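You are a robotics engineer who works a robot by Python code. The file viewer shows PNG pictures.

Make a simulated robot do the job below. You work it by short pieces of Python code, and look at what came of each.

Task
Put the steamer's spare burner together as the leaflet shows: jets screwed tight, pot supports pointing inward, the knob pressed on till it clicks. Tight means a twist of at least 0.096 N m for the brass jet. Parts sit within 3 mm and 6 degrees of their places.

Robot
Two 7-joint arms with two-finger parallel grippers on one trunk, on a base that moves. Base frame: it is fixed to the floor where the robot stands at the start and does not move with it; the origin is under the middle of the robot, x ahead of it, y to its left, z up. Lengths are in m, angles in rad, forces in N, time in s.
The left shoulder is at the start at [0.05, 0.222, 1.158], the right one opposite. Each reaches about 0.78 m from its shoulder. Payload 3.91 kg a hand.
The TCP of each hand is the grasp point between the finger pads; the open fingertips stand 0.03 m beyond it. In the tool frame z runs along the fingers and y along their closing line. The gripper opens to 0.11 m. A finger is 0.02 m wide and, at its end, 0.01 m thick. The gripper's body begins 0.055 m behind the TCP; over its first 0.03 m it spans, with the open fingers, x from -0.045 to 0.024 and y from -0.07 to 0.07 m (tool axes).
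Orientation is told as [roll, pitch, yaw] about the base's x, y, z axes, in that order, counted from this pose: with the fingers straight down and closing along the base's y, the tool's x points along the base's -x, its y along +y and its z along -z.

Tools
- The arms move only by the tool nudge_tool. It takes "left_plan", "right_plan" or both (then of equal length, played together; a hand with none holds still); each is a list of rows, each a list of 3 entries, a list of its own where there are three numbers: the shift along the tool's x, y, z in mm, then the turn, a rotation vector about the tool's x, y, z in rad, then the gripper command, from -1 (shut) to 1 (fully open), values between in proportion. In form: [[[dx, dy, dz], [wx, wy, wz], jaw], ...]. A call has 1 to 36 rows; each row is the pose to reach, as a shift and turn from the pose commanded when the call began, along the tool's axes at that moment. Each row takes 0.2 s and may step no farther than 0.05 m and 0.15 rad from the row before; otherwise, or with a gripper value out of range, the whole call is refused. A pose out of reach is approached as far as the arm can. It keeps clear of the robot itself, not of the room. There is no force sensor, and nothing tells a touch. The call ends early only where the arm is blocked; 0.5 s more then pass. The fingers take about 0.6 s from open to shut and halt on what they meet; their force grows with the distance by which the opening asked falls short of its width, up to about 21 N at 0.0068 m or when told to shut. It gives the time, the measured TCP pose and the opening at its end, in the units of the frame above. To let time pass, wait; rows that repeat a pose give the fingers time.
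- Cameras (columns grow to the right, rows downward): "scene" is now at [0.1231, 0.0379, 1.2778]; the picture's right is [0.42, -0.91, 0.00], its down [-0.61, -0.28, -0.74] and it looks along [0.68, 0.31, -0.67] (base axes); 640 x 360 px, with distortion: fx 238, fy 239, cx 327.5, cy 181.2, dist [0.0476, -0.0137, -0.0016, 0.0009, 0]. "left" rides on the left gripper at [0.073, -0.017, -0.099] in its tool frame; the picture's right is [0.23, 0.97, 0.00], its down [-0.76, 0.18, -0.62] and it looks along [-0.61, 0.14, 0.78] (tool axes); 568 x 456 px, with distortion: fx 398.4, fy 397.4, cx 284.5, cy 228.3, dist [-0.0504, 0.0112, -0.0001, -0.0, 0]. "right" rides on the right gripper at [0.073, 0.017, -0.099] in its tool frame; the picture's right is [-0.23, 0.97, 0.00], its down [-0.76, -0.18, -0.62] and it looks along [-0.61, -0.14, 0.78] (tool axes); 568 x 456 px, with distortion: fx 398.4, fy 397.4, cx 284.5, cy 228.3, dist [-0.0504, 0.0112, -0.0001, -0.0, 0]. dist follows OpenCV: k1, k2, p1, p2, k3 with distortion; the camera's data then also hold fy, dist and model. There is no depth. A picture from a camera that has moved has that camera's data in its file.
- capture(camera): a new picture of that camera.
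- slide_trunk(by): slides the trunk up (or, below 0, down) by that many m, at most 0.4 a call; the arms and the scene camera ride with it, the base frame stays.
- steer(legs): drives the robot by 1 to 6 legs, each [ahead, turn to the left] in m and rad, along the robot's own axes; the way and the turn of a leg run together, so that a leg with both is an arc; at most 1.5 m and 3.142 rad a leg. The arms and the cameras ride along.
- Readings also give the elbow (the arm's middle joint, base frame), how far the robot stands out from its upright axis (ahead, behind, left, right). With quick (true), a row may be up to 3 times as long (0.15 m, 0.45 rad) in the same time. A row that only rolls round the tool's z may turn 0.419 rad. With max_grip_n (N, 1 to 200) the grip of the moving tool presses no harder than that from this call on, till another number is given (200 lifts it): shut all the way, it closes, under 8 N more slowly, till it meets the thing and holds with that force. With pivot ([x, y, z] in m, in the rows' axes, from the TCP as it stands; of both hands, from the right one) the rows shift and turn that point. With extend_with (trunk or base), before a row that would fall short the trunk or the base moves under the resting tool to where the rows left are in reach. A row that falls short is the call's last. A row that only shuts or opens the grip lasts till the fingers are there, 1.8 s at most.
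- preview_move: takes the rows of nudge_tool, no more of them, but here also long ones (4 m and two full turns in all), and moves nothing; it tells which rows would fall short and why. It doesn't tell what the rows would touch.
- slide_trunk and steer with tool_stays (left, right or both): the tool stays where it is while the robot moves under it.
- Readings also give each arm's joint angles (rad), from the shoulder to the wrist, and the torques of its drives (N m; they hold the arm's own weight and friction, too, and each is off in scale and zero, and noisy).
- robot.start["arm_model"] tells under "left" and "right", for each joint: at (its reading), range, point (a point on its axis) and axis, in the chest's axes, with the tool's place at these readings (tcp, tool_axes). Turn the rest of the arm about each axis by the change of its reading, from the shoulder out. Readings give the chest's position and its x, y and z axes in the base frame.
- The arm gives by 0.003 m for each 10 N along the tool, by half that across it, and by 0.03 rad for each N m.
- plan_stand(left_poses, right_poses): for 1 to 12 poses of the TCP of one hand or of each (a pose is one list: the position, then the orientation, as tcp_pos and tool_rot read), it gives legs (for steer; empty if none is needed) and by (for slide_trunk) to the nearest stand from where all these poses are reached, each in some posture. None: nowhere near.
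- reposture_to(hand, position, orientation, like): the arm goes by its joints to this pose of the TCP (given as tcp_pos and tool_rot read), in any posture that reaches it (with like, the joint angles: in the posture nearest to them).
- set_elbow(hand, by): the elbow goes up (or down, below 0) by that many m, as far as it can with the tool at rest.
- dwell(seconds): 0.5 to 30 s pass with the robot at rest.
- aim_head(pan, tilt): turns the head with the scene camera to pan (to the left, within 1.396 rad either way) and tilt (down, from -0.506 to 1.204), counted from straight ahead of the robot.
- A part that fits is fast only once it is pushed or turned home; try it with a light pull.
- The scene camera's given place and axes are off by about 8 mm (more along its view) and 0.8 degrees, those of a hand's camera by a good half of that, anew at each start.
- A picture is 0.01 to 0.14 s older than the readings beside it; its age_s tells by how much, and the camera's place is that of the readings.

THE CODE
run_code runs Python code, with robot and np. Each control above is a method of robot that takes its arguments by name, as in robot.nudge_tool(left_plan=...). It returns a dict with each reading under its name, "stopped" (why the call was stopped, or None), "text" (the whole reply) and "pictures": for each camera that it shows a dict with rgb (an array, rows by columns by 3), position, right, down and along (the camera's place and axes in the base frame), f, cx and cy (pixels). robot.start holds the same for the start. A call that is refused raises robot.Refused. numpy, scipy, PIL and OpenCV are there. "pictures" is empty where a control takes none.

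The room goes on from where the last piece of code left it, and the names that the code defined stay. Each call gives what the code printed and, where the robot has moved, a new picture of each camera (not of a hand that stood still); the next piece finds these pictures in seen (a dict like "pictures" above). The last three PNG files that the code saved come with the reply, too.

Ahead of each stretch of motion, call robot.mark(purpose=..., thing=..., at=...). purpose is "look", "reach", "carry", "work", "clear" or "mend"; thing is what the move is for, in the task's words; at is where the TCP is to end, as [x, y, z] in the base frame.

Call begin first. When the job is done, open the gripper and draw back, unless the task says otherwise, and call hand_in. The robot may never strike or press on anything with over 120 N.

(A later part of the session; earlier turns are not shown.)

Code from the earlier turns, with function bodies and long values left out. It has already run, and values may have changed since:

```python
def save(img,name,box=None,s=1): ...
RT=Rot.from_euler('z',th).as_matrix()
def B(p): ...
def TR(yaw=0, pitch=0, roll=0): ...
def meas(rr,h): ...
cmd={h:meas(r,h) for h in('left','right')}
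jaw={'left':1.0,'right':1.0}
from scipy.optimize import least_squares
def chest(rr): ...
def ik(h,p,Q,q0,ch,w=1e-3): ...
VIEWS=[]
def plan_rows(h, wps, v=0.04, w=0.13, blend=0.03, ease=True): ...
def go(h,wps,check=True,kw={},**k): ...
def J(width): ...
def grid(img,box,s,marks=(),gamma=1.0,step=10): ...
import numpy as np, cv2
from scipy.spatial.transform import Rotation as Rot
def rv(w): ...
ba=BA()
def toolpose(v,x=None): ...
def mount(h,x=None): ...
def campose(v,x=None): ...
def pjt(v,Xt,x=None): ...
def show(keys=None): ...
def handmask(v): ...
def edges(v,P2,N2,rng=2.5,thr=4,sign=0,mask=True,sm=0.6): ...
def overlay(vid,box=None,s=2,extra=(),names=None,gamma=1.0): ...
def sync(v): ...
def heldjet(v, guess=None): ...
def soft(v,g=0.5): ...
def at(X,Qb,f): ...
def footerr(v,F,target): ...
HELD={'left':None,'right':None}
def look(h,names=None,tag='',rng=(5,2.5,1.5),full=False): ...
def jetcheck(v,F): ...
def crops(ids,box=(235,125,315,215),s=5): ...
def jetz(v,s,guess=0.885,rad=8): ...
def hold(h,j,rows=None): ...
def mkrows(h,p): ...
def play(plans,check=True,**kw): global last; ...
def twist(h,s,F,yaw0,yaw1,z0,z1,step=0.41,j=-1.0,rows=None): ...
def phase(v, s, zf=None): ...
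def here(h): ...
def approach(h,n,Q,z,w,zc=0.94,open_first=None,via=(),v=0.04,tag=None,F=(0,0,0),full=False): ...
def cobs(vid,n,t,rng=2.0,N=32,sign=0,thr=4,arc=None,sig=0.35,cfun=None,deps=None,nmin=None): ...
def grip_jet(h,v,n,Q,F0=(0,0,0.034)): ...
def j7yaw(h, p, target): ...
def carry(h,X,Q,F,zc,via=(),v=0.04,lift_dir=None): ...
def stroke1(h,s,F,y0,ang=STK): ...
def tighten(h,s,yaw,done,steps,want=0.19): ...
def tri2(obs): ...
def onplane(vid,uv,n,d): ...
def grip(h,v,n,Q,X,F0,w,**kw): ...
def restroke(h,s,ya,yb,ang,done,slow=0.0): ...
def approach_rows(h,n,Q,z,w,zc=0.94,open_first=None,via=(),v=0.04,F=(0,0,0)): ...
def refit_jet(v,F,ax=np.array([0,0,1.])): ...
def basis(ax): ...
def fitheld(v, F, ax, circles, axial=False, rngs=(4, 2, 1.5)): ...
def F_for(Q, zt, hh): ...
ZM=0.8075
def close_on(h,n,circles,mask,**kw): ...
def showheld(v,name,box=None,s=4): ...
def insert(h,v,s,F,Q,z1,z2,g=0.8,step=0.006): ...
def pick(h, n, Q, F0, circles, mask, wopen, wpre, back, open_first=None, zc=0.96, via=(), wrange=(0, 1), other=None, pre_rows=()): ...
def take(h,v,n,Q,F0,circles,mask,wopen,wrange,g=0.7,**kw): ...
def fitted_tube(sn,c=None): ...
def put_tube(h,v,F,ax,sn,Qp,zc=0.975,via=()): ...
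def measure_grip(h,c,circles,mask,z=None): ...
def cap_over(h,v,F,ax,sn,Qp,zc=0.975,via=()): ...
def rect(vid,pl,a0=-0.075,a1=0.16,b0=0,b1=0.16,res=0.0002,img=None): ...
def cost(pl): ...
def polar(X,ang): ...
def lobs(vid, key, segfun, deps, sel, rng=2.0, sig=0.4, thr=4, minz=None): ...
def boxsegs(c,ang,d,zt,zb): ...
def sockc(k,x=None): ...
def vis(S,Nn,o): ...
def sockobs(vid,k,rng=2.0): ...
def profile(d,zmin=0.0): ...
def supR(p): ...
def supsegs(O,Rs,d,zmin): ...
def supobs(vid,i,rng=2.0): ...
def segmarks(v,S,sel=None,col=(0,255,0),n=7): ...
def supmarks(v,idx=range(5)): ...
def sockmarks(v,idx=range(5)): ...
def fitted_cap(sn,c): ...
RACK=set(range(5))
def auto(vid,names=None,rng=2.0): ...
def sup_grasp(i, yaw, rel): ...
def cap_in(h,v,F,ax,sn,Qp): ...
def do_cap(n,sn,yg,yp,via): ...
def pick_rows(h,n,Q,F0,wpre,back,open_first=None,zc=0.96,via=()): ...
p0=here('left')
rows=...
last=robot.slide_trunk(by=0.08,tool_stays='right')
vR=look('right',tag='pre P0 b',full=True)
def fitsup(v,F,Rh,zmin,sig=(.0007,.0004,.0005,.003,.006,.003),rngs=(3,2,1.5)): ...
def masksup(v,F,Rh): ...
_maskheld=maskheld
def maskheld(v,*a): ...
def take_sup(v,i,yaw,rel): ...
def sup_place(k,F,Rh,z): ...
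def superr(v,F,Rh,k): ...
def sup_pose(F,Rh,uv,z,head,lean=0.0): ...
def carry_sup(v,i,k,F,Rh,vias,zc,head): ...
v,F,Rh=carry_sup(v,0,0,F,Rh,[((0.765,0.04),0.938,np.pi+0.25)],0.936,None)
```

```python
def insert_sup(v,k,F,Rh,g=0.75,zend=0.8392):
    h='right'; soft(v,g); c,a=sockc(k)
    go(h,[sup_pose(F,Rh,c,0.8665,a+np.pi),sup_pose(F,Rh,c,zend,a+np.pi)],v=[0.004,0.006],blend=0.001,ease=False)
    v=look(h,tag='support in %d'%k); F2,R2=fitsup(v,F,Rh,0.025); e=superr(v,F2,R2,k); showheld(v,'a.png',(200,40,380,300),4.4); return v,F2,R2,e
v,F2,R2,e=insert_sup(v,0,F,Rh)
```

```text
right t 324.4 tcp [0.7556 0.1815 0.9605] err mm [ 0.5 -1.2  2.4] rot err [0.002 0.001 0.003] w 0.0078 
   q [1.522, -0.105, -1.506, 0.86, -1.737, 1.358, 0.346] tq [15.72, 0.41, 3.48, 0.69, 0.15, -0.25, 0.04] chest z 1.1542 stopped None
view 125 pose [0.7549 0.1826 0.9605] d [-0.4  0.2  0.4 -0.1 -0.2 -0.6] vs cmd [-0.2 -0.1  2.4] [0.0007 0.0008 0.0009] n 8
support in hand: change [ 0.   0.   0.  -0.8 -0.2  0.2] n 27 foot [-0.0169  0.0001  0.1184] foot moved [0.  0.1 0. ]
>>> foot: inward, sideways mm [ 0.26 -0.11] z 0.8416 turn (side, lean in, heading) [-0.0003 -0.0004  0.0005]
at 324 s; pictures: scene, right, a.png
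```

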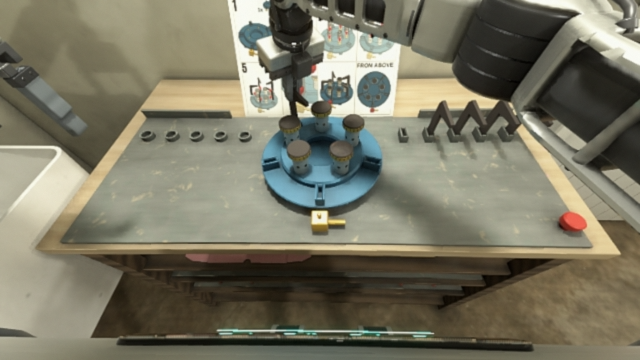

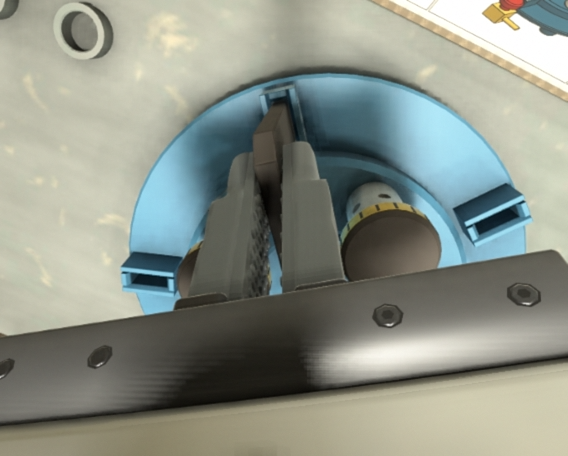

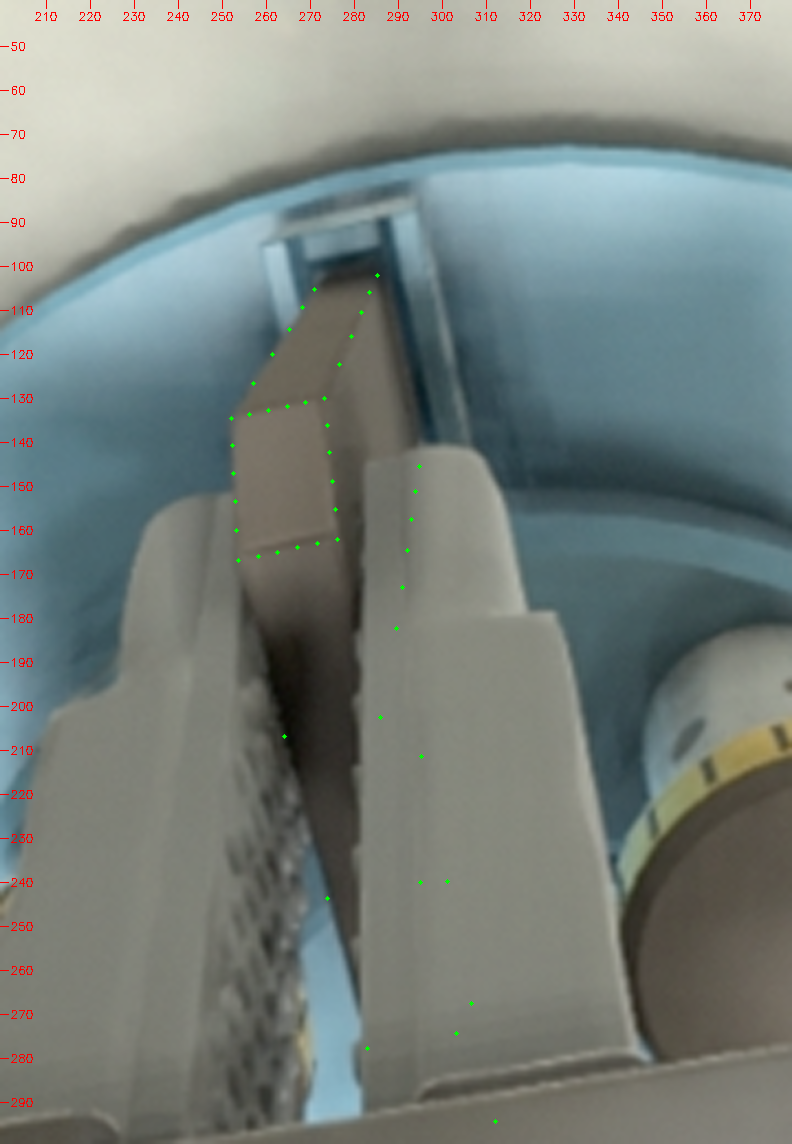

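```python
FIT={}
def fitted_sup(k):
    c,a=sockc(k); ba.par('S%d'%k,[c[0],c[1],a+np.pi,0.04,0.0,0.8420],np.array([.0007,.0007,.03,.04,.03,.002])); FIT[k]=1
def fsupsegs(k,x): p=x['S%d'%k]; return supsegs(np.r_[p[:2],p[5]],supR(p),x['prof'],0.026)
def fsupobs(vid,k,rng=2.0):
    S,Nn=fsupsegs(k,ba.x); return lobs(vid,('fsup',k),lambda x:fsupsegs(k,x)[0],['S%d'%k,'prof'],vis(S,Nn,campose(VIEWS[vid])[0]),rng,thr=3)
def fsupmarks(v):
    out=[]
    for k in FIT: S,Nn=fsupsegs(k,ba.x); out+=segmarks(v,S,vis(S,Nn,campose(v)[0]))
    return out
def checksup(v,ks):
    for g in(6,3,1.5):
        for k in ks: fsupobs(v['id'],k,g)
        ba.solve(free=['S%d'%k for k in ks])
    for k in ks:
        p=ba.x['S%d'%k]; c,a=sockc(k); print('support',k,'foot off mm',np.round((p[:2]-c)*1000,1),'z',round(p[5],4),'heading, lean, side deg',np.round(np.degrees([(p[2]-a)%(2*np.pi)-np.pi,p[3],p[4]]),1),'sd',np.round(np.degrees(ba.sd['S%d'%k][2:5]),1))
HELD['right']=None; p0=here('right'); Q0=cmd['right'][1]
robot.mark(purpose="clear",thing="pot support",at=list(B(p0-RT.T@Q0[:,2]*0.04)))
jaw['right']=J(0.026); rows=hold('right',jaw['right'])+plan_rows('right',[(p0-RT.T@Q0[:,2]*0.04,Q0,J(0.03))],v=0.025)
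play({'right':rows}); fitted_sup(0)
v=look('right',tag='left S0'); checksup(v,[0])
save(grid(v['rgb'],(190,30,390,290),4.4,fsupmarks(v),.7),'a.png')
```

```text
right t 326.3 tcp [0.7465 0.1764 0.9983] err mm [-0.7 -0.6  1.5] rot err [0.003 0.002 0.001] w 0.0299 
   q [1.585, -0.063, -1.477, 0.946, -1.707, 1.424, 0.386] tq [16.87, 0.59, 4.23, 0.64, 0.07, -0.34, 0.03] chest z 1.1541 stopped None
view 126 pose [0.7468 0.1768 0.9982] d [ 0.1  0.   0.3  0.1 -0.7 -0.4] vs cmd [-0.4 -0.1  1.4] [ 0.0014  0.001  -0.0001] n 10
support 0 foot off mm [-0.1 -0. ] z 0.8434 heading, lean, side deg [ 0.1  0.6 -0.1] sd [0.2 0.3 0.3]
at 326 s; pictures: scene, right, a.png
```

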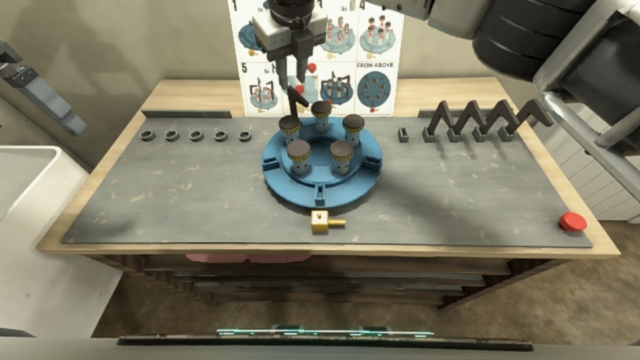

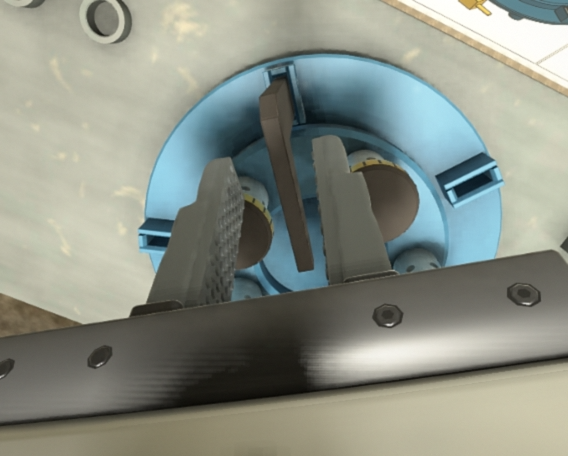

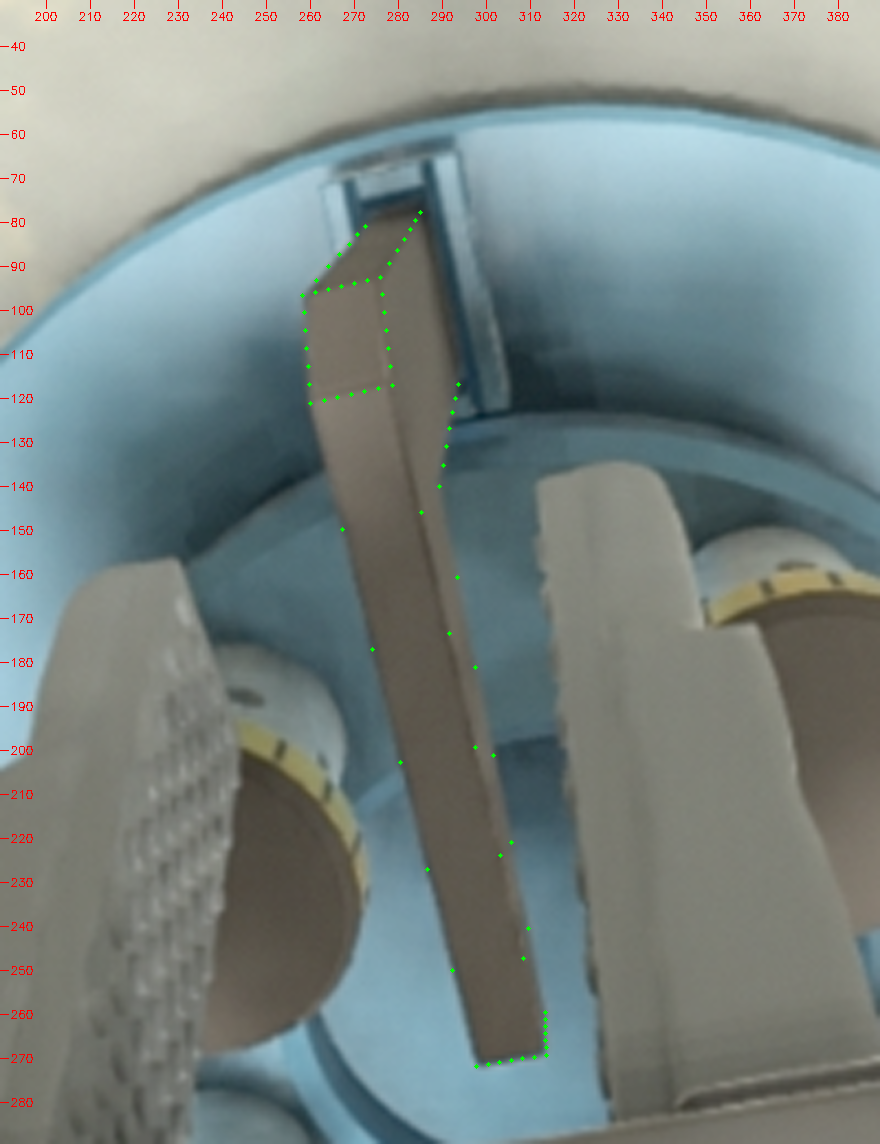

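```python
def to_sup(i,yaw,rel,vias=(),open_first=False,zup=0.04):
    h='right'; g,Q=sup_grasp(i,yaw,rel); zt_=RT.T@Q[:,2]; HELD[h]=None; rows=[]; wps=[]
    robot.mark(purpose="reach",thing="pot support",at=list(B(g)))
    if open_first:
        jaw[h]=J(0.026); rows=hold(h,jaw[h]); wps.append((here(h)-RT.T@cmd[h][1][:,2]*0.05,cmd[h][1],J(0.03)))
    wps+=[(p,q,J(0.03)) for p,q in vias]+[(g-zt_*0.065,Q,J(0.03)),(g-zt_*0.036,Q,J(0.03))]
    rows+=plan_rows(h,wps,v=([0.028] if open_first else [])+[0.04]*(len(vias)+1)+[0.02],blend=0.015); play({h:rows})
    v=look(h,tag='pre P%d'%i,full=True); show(['P%d'%i]); return v
Fh=np.array([-0.005,0,0.118]); 
for rel in(-0.15,):
    c,a=sockc(1); Q=TR(a-np.pi,rel)
    for z in(0.96,1.055):
        p=np.r_[c-0.015*np.array([np.cos(a),np.sin(a)]),z]; q,e=ik('right',B(p),Q,np.array([1.5,0,-1.5,1,-1.6,1.5,-.7]),chest(last)); print(np.round(q,2),e)
v=to_sup(1,-np.pi,-0.15,[((0.735,0.08,1.0),TR(-2.7,-0.24))])
v,F,Rh=take_sup(v,1,-np.pi,-0.15)
v,F,Rh=carry_sup(v,1,1,F,Rh,[((0.72,-0.05),0.925,np.pi+0.6),((0.67,0.06),0.94,np.pi+1.2)],0.938,None)
```

```text
[ 1.5  -0.09 -1.49  1.16 -1.58  1.5  -0.64] 1.2089823181853537e-06
[ 1.66 -0.12 -1.38  1.1  -1.48  1.65 -0.64] 1.0349757445966112e-06
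right t 328.9 tcp [ 0.7345 -0.1457  0.9632] err mm [-0.4  0.3  2. ] rot err [-0.002  0.001 -0.001] w 0.0299 
   q [1.515, 0.801, -1.506, 1.525, -1.751, 1.435, 0.733] tq [14.58, 1.02, 5.2, 0.21, -0.11, -0.33, 0.03] chest z 1.1547 stopped None
view 127 pose [ 0.7349 -0.1454  0.9627] d [ 0.4  0.3 -0.1  0.1  0.3  0.2] vs cmd [0.1 0.7 1.5] [-0.0018  0.0019 -0.0023] n 7
P1 [ 0.761  -0.1462  3.1457  0.0595  0.0022] +- [0.0002 0.0002 0.0017 0.0024 0.0022]
right t 330.5 tcp [ 0.7423 -0.1459  0.9247] err mm [ 0.   0.2 -1.4] rot err [-0.004  0.002 -0.001] w 0.0076 
   q [1.447, 0.777, -1.529, 1.475, -1.792, 1.361, 0.721] tq [15.18, 0.8, 5.57, 0.65, 0.04, -0.3, -0.01] chest z 1.1547 stopped None
view 128 pose [ 0.7417 -0.1458  0.9243] d [-0.3 -0.1 -0.4 -0.   0.3 -0.5] vs cmd [-0.5  0.2 -1.9] [-0.003   0.0028 -0.0025] n 3
support in hand: change [ 0.   0.   0.1 -0.5 -2.4  0.2] n 33 foot [-0.0052  0.0001  0.1179] foot moved [-0.2  0.1  0.1]
right t 335.6 tcp [0.6383 0.2188 0.9904] err mm [-1.1 -1.5  1.1] rot err [ 0.006 -0.003  0.003] w 0.0078 
   q [1.569, -0.091, -1.473, 1.162, -1.524, 1.532, -0.632] tq [15.91, 0.15, 5.23, 0.65, 0.21, -0.37, 0.09] chest z 1.1513 stopped None
view 129 pose [0.6386 0.2192 0.9904] d [ 0.7 -0.6  0.  -0.3 -0.4  0.5] vs cmd [-0.8 -1.1  1. ] [ 0.0054 -0.0033  0.003 ] n 6
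support in hand: change [ 0.3  0.1  0.2  0.7 -1.7 -0.2] n 54 foot [-0.005   0.0001  0.118 ] foot moved [0.2 0.  0.2]
>>> foot: inward, sideways mm [ 0.12 -0.49] z 0.8729 turn (side, lean in, heading) [0.0042 0.0023 0.0032]
at 336 s; pictures: scene, right, a.png
```

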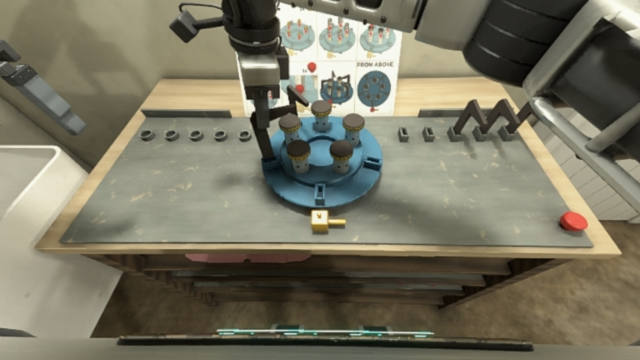

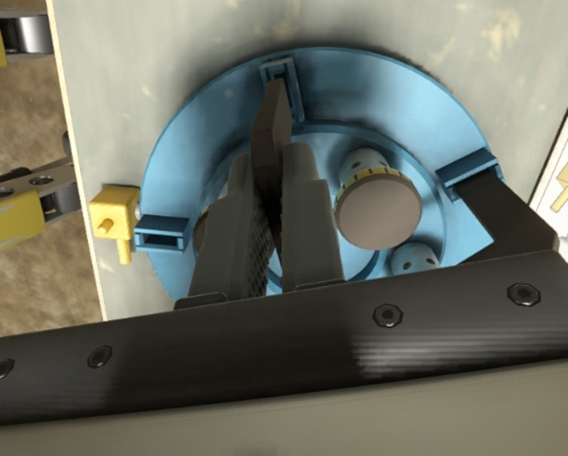

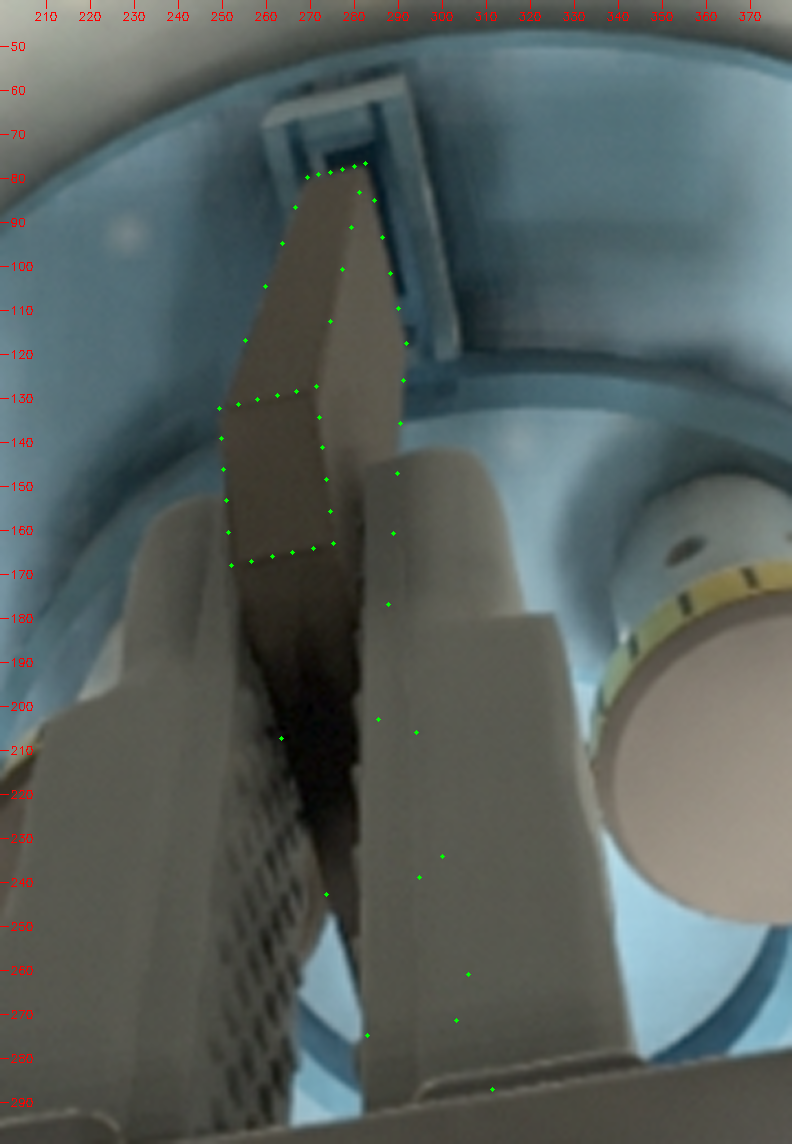

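```python
checksup(v,[0])
v,F2,R2,e=insert_sup(v,1,F,Rh,g=0.7,zend=0.8385)
assert e[2]<0.8432
c,a=sockc(1); robot.mark(purpose="work",thing="pot support",at=list(B(sup_place(1,F,Rh,0.842)[0])))
go('right',[sup_pose(F,Rh,c,0.8445,a+np.pi)],v=0.003,ease=False)
v=look('right',tag='pull S1'); F2,R2=fitsup(v,F,Rh,0.025); e=superr(v,F2,R2,1)
```

```text
support 0 foot off mm [-0.3 -0.1] z 0.8416 heading, lean, side deg [ 0.1  0.7 -0. ] sd [0.2 0.2 0.3]
right t 337.2 tcp [0.6391 0.2184 0.9587] err mm [-0.3 -1.4  2.7] rot err [ 0.008 -0.002  0.003] w 0.0078 
   q [1.515, -0.086, -1.51, 1.164, -1.559, 1.48, -0.641] tq [14.76, 0.27, 4.26, 0.08, 0.11, -0.11, -0.03] chest z 1.1514 stopped None
view 130 pose [0.6394 0.219  0.9585] d [ 0.3 -0.1 -0.4 -0.1 -0.1  0.7] vs cmd [ 0.  -0.9  2.5] [ 0.006  -0.0028  0.0037] n 6
support in hand: change [-0.1  0.   0.1 -0.4 -0.6  0.3] n 36 foot [-0.0051  0.0001  0.1181] foot moved [-0.1  0.1  0.1]
>>> foot: inward, sideways mm [0.39 0.27] z 0.841 turn (side, lean in, heading) [0.0049 0.0043 0.0034]
right t 338.1 tcp [0.6394 0.2189 0.962 ] err mm [-0. -1.  0.] rot err [-0.002  0.001  0.002] w 0.0078 
   q [1.524, -0.096, -1.506, 1.147, -1.55, 1.496, -0.646] tq [16.71, 0.6, 4.64, 0.45, 0.23, -0.05, -0.05] chest z 1.1513 stopped None
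view 131 pose [0.64   0.2198 0.9623] d [ 0.5 -0.3  0.7 -0.1  0.1  0.5] vs cmd [ 0.6 -0.1  0.4] [-0.0021  0.0001  0.0033] n 6
support in hand: change [-0.   0.   0.1  0.2 -0.1  0.4] n 36 foot [-0.0051  0.0001  0.1182] foot moved [-0.   0.   0.1]
>>> foot: inward, sideways mm [0.51 0.44] z 0.8447 turn (side, lean in, heading) [-0.001  -0.002   0.0029]
at 338 s; pictures: scene, right, a.png
```

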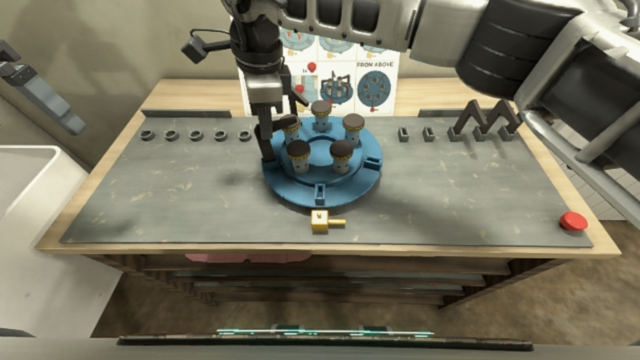

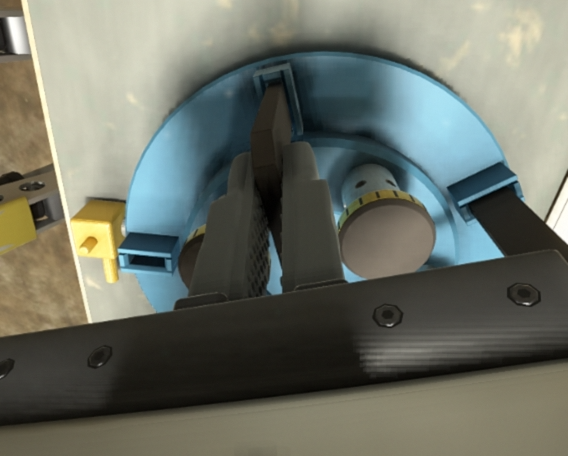

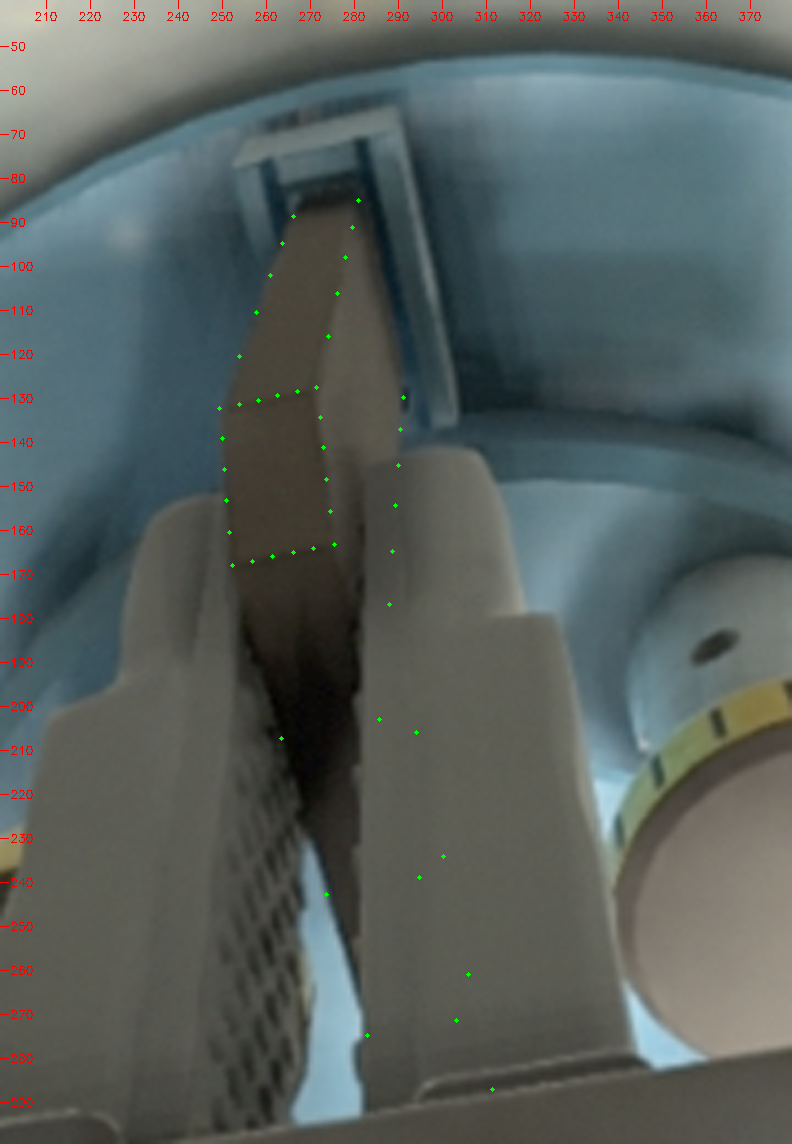

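```python
go('right',[sup_pose(F,Rh,c,0.8395,a+np.pi)],v=0.003,ease=False)
assert meas(last,'right')[0][2]<0.9603
fitted_sup(1)
v=to_sup(2,0.0,0.0,[((0.66,0.08,1.01),TR(-0.8,-0.05))],open_first=True)
v,F,Rh=take_sup(v,2,0.0,0.0); showheld(v,'b.png',(200,40,380,300),4.4)
v,F,Rh=carry_sup(v,2,3,F,Rh,[((0.70,-0.10),0.895,np.pi-0.95)],0.895,None)
```

```text
right t 338.7 tcp [0.6395 0.2194 0.9597] err mm [ 0.1 -0.5  2.7] rot err [-0.001  0.003  0.004] w 0.0078 
   q [1.517, -0.096, -1.511, 1.147, -1.555, 1.489, -0.646] tq [15.67, 0.15, 4.09, 0.16, 0.03, 0.01, 0.03] chest z 1.1513 stopped None
right t 342.8 tcp [ 0.7436 -0.2074  0.9669] err mm [0.5 1.5 4.4] rot err [-0.005  0.003  0.003] w 0.0299 
   q [1.525, 0.796, -1.48, 1.269, -1.648, 1.569, -2.67] tq [15.15, 1.06, 4.82, 0.53, 0.08, -0.14, 0.01] chest z 1.1513 stopped None
view 132 pose [ 0.7437 -0.2076  0.9662] d [ 0.3  0.1  0.8 -0.1  0.2  0.1] vs cmd [0.5 1.3 3.8] [-0.0034  0.0013  0.0027] n 3
P2 [ 0.7612 -0.2092  3.1423  0.0586  0.0033] +- [0.0002 0.0003 0.0021 0.0025 0.0027]
right t 344.4 tcp [ 0.7453 -0.211   0.9261] err mm [ 0.1 -2.1 -0.5] rot err [ 0.003  0.003 -0.006] w 0.0077 
   q [1.452, 0.785, -1.494, 1.239, -1.67, 1.485, -2.677] tq [15.32, 0.91, 4.58, 1.2, 0.31, -0.15, 0.05] chest z 1.1513 stopped None
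view 133 pose [ 0.7466 -0.2092  0.9254] d [ 0.9  0.9 -0.   0.1  0.2  0.6] vs cmd [ 1.4 -0.2 -1.2] [ 0.0032  0.0028 -0.0044] n 2
support in hand: change [ 0.8  0.1  0.1 -1.5 -1.6  0.4] n 43 foot [-0.0073  0.0003  0.118 ] foot moved [0.7 0.3 0. ]
right t 348.8 tcp [0.6367 0.0168 0.9874] err mm [-1.2 -1.  -2.7] rot err [ 0.003 -0.     0.004] w 0.0077 
   q [1.587, 0.496, -1.511, 1.698, -1.546, 1.63, -0.052] tq [15.1, 0.11, 5.81, -0.05, 0.08, -0.23, 0.03] chest z 1.1532 stopped None
view 134 pose [0.6371 0.0169 0.9881] d [-0.1 -0.2  0.5 -0.1  0.1 -0.5] vs cmd [-0.8 -0.9 -2. ] [ 0.0009 -0.0016  0.0031] n 6
support in hand: change [ -0.1  -0.1  -0.2   2.9 -10.6   0.9] n 63 foot [-0.0085 -0.0001  0.1177] foot moved [-1.1 -0.4 -0.3]
>>> foot: inward, sideways mm [-2.12  0.71] z 0.8703 turn (side, lean in, heading) [0.0016 0.0093 0.0023]
at 349 s; pictures: scene, right, b.png, a.png
```

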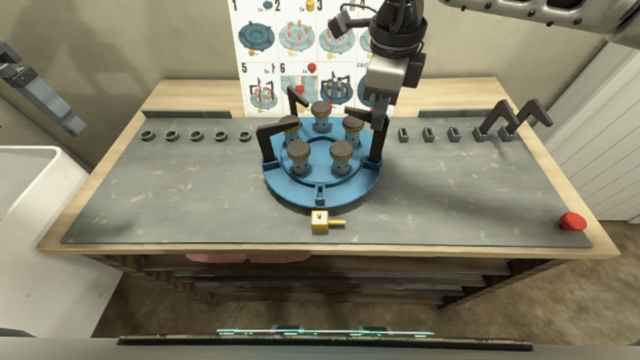

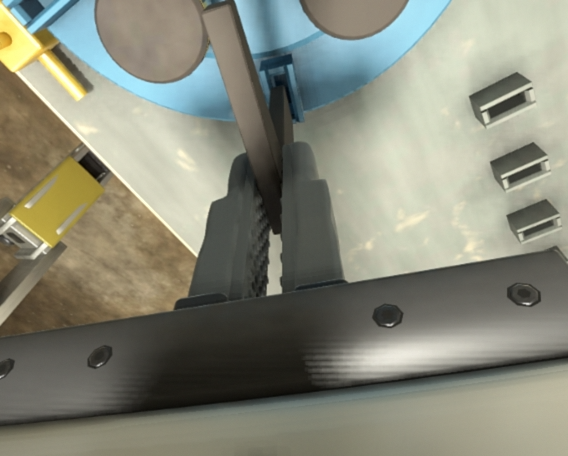

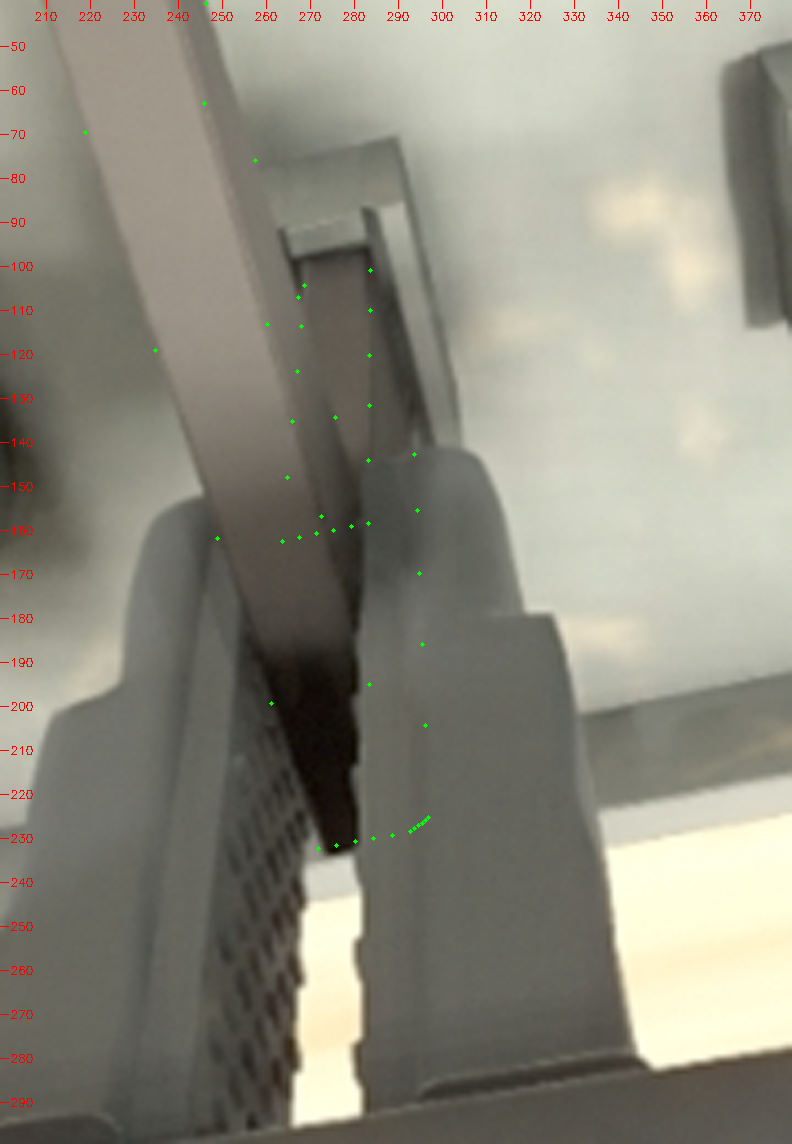

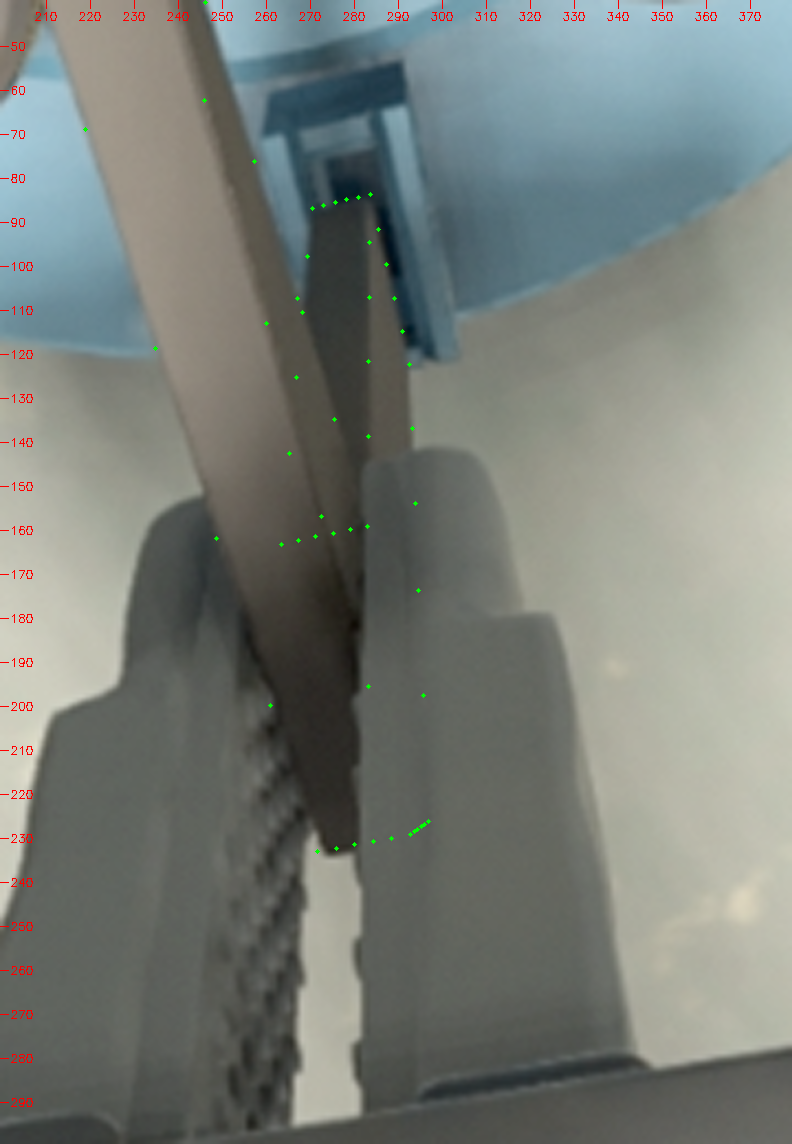

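```python
v,F2,R2,e=insert_sup(v,3,F,Rh,g=0.75,zend=0.839)
assert e[2]<0.8432
fitted_sup(3)
v=to_sup(3,-np.pi,-0.1,[((0.68,-0.12,1.005),TR(-2.5,-0.08))],open_first=True)
v,F,Rh=take_sup(v,3,-np.pi,-0.1)
v,F,Rh=carry_sup(v,3,4,F,Rh,[((0.765,-0.16),0.89,np.pi-0.15)],0.893,None)
```

```text
right t 350.5 tcp [0.6387 0.0164 0.9596] err mm [ 0.8 -1.2  2.8] rot err [-0.001 -0.001 -0.   ] w 0.0077 
   q [1.536, 0.499, -1.539, 1.7, -1.6, 1.576, -0.054] tq [12.6, 0.0, 4.29, 0.22, 0.25, -0.1, 0.0] chest z 1.1532 stopped None
view 135 pose [0.6381 0.0176 0.9598] d [-0.4  0.7  0.   0.2  0.4  0. ] vs cmd [ 0.3 -0.1  2.9] [-0.0019 -0.001   0.0012] n 6
support in hand: change [ 0.1  0.   0.  -0.7  4.  -0.3] n 46 foot [-0.008   0.      0.1177] foot moved [0.5 0.1 0.1]
>>> foot: inward, sideways mm [ 0.3  -0.59] z 0.8419 turn (side, lean in, heading) [-0.0022 -0.0025  0.0015]
right t 354.1 tcp [ 0.7353 -0.2721  0.9631] err mm [-2.5 -0.1  1.1] rot err [ 0.003 -0.005  0.002] w 0.0297 
   q [1.485, 0.972, -1.45, 1.339, -1.686, 1.456, 0.37] tq [13.93, 1.65, 4.81, 0.62, -0.01, -0.33, 0.06] chest z 1.1532 stopped None
view 136 pose [ 0.7363 -0.2716  0.9619] d [-0.1  0.3 -0.1 -0.2  0.  -0.3] vs cmd [-1.4  0.4 -0.1] [ 0.0022 -0.0037  0.0021] n 2
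P3 [ 0.7615 -0.2723  3.1439  0.0601  0.003 ] +- [0.0002 0.0003 0.0025 0.0021 0.0029]
right t 355.7 tcp [ 0.744  -0.273   0.9279] err mm [ 0.5 -1.   1.5] rot err [0.004 0.007 0.001] w 0.0075 
   q [1.421, 0.939, -1.464, 1.274, -1.698, 1.384, 0.34] tq [13.79, 2.63, 4.89, 0.13, -0.18, -0.22, 0.01] chest z 1.1532 stopped None
view 137 pose [ 0.7435 -0.2729  0.9273] d [-0.2  0.2 -0.1 -0.3 -0.2  0. ] vs cmd [-0.  -0.8  0.9] [0.0042 0.0076 0.0018] n 1
support in hand: change [ 0.1 -0.1  0.1 -0.1 -1.7  0.9] n 36 foot [-0.0004 -0.0001  0.1207] foot moved [-0.  -0.1  0.1]
right t 358.9 tcp [0.7571 0.0595 0.9899] err mm [ 0.4 -0.5 -2.3] rot err [-0.005 -0.006 -0.   ] w 0.0076 
   q [1.59, 0.117, -1.501, 0.986, -1.695, 1.637, 1.492] tq [18.27, 1.03, 4.57, 0.56, -0.08, -0.19, -0.01] chest z 1.1511 stopped None
view 138 pose [0.7577 0.0593 0.9885] d [ 0.4  0.  -0.4  0.1  0.1 -0.1] vs cmd [ 1.  -0.6 -3.7] [-0.006  -0.0036  0.0004] n 9
support in hand: change [ 0.3  0.1  0.   0.9 -3.  -0.9] n 52 foot [-0.0005 -0.0002  0.1208] foot moved [-0. -0.  0.]
>>> foot: inward, sideways mm [-1.94  0.23] z 0.8683 turn (side, lean in, heading) [0.0019 0.0034 0.0014]
at 359 s; pictures: scene, right, a.png
```

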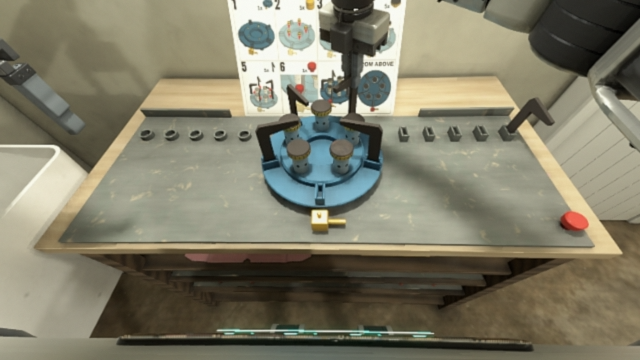

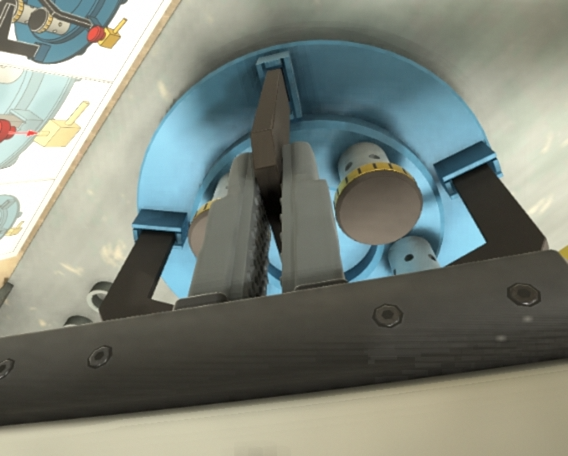

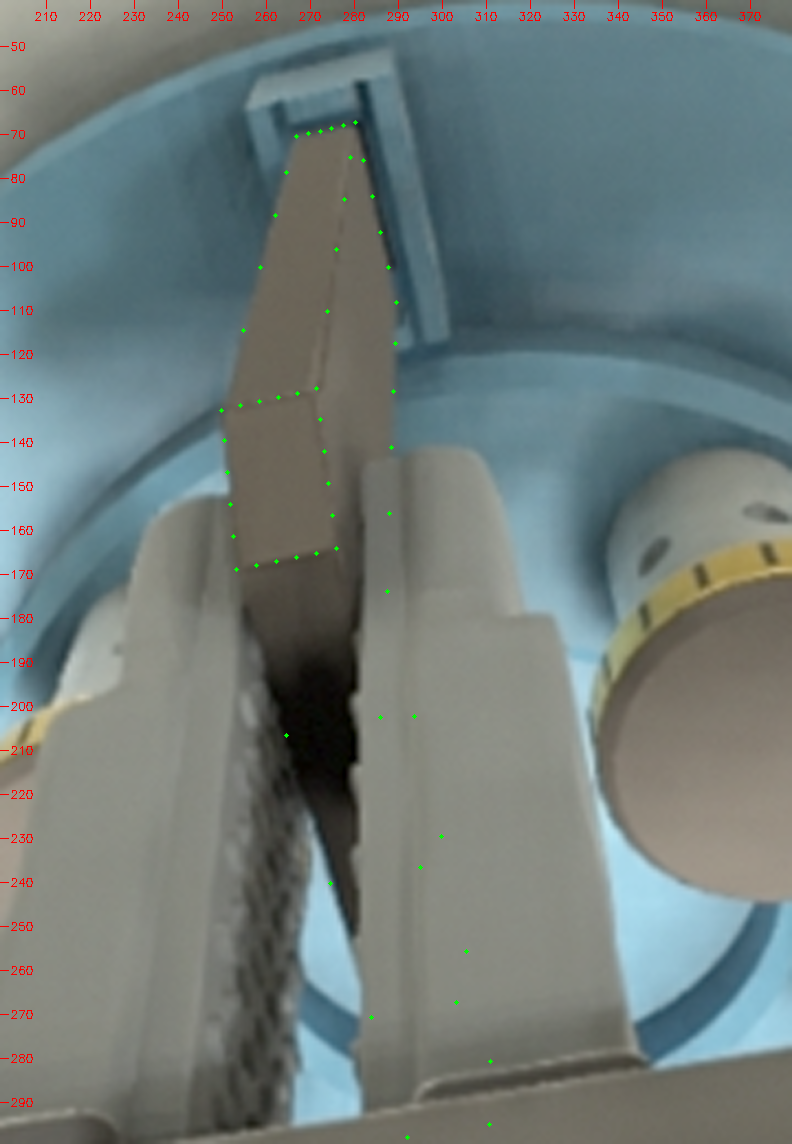

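```python
print(here('right'))
```

```text
[0.7567 0.06   0.9922]
at 359 s; pictures: none, as the robot has not moved
```

```python
v,F2,R2,e=insert_sup(v,4,F,Rh,g=0.75,zend=0.839)
print(e, last['right_gripper_width'])
import inspect
print(ba.x['P4'], RACK)
```

```text
right t 360.4 tcp [0.7553 0.0603 0.9606] err mm [-1.2  0.   1.4] rot err [-0.001 -0.005  0.001] w 0.0076 
   q [1.545, 0.126, -1.522, 1.012, -1.719, 1.588, 1.513] tq [18.05, 1.15, 4.36, 0.7, -0.02, 0.08, -0.01] chest z 1.1511 stopped None
view 139 pose [0.7553 0.0605 0.9605] d [ 0.   0.1 -0.2  0.3  0.1 -0.3] vs cmd [-1.2  0.2  1.3] [-0.0016 -0.0038  0.0019] n 6
support in hand: change [ 0.1 -0.  -0.  -0.6  0.7 -1.4] n 36 foot [-0.0003 -0.0001  0.1207] foot moved [ 0.1  0.  -0. ]
>>> foot: inward, sideways mm [0.47 0.38] z 0.8404 turn (side, lean in, heading) [-0.0002  0.0047  0.0033]
[0.0005 0.0004 0.8404] 0.0076
[ 0.7614 -0.3352  3.1426  0.0565  0.0037] {4}
at 360 s; pictures: scene, right, a.png
```

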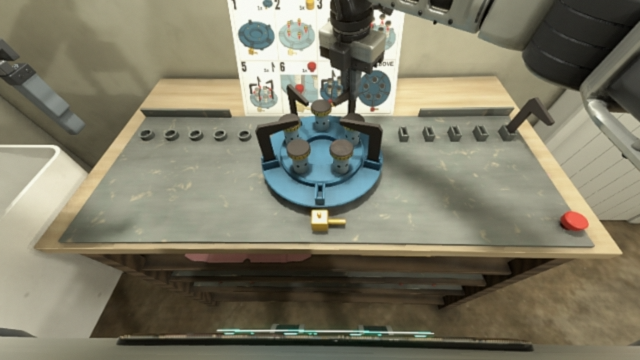

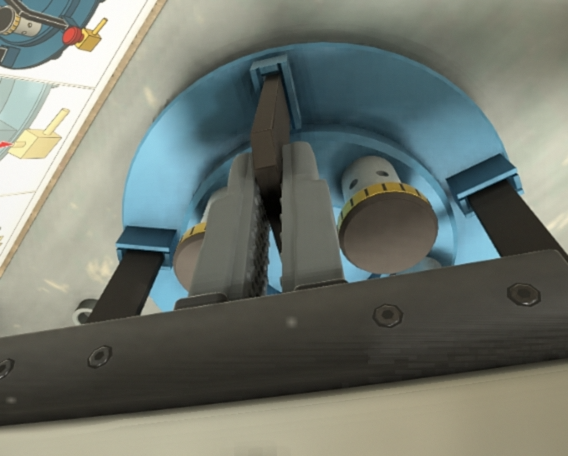

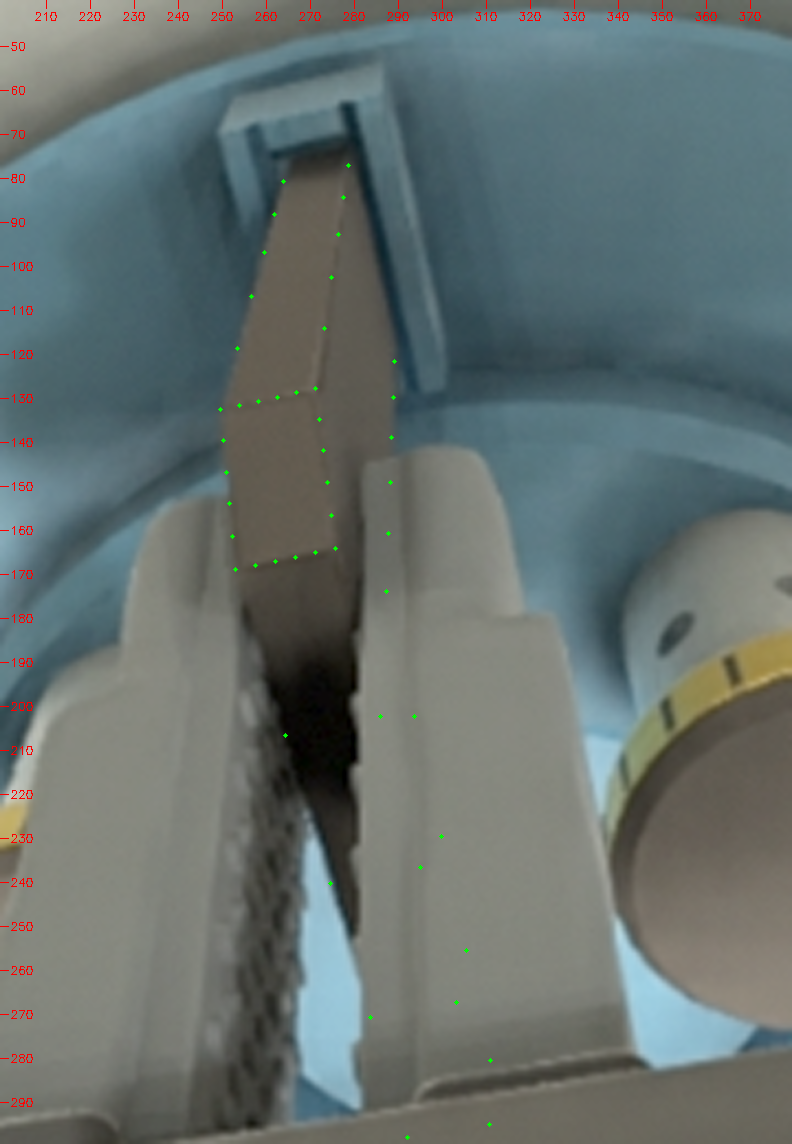

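```python
assert e[2]<0.8432
fitted_sup(4)
Qt=RT.T@cmd['right'][1]; print(np.round(Qt,3)); print(here('right'))
g,Q=sup_grasp(4,-np.pi,-0.1); print(g, np.round(RT.T@Q,3))
for k in range(5): print(k, sockc(k))
```

```text
[[ 0.806 -0.586  0.078]
 [-0.584 -0.81  -0.058]
 [ 0.097  0.001 -0.995]]
[0.7564 0.0602 0.9592]
[ 0.7438 -0.3348  0.9264] [[ 0.988  0.001  0.156]
 [ 0.001 -1.     0.   ]
 [ 0.156  0.    -0.988]]
0 (array([0.7653, 0.1901]), np.float64(0.6300950971057222))
1 (array([0.6355, 0.2321]), np.float64(1.8867321585416394))
2 (array([0.5555, 0.1215]), np.float64(3.143369219977557))
3 (array([0.6359, 0.0113]), np.float64(4.400006281413474))
4 (array([0.7656, 0.0537]), np.float64(5.656643342849391))
at 360 s; pictures: none, as the robot has not moved
```

```python
v=to_sup(4,-np.pi,-0.1,[((0.742,-0.12,1.008),TR(-np.pi-0.33,-0.12))],open_first=True)
```

```text
right t 364.1 tcp [ 0.7388 -0.3355  0.9631] err mm [ 0.6 -0.7  1.2] rot err [ 0.     0.    -0.005] w 0.0299 
   q [1.51, 1.009, -1.468, 1.173, -1.646, 1.454, 0.175] tq [13.5, 1.46, 4.86, 0.74, 0.04, -0.35, 0.05] chest z 1.1507 stopped None
view 140 pose [ 0.7377 -0.3351  0.9626] d [-0.5  0.2 -0.  -0.2  0.2 -0.3] vs cmd [-0.5 -0.3  0.7] [-0.0004  0.0024 -0.0057] n 1
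P4 [ 0.7615 -0.3351  3.1443  0.0577  0.0019] +- [0.0003 0.0003 0.0021 0.0023 0.0023]
at 364 s; pictures: scene, right
```

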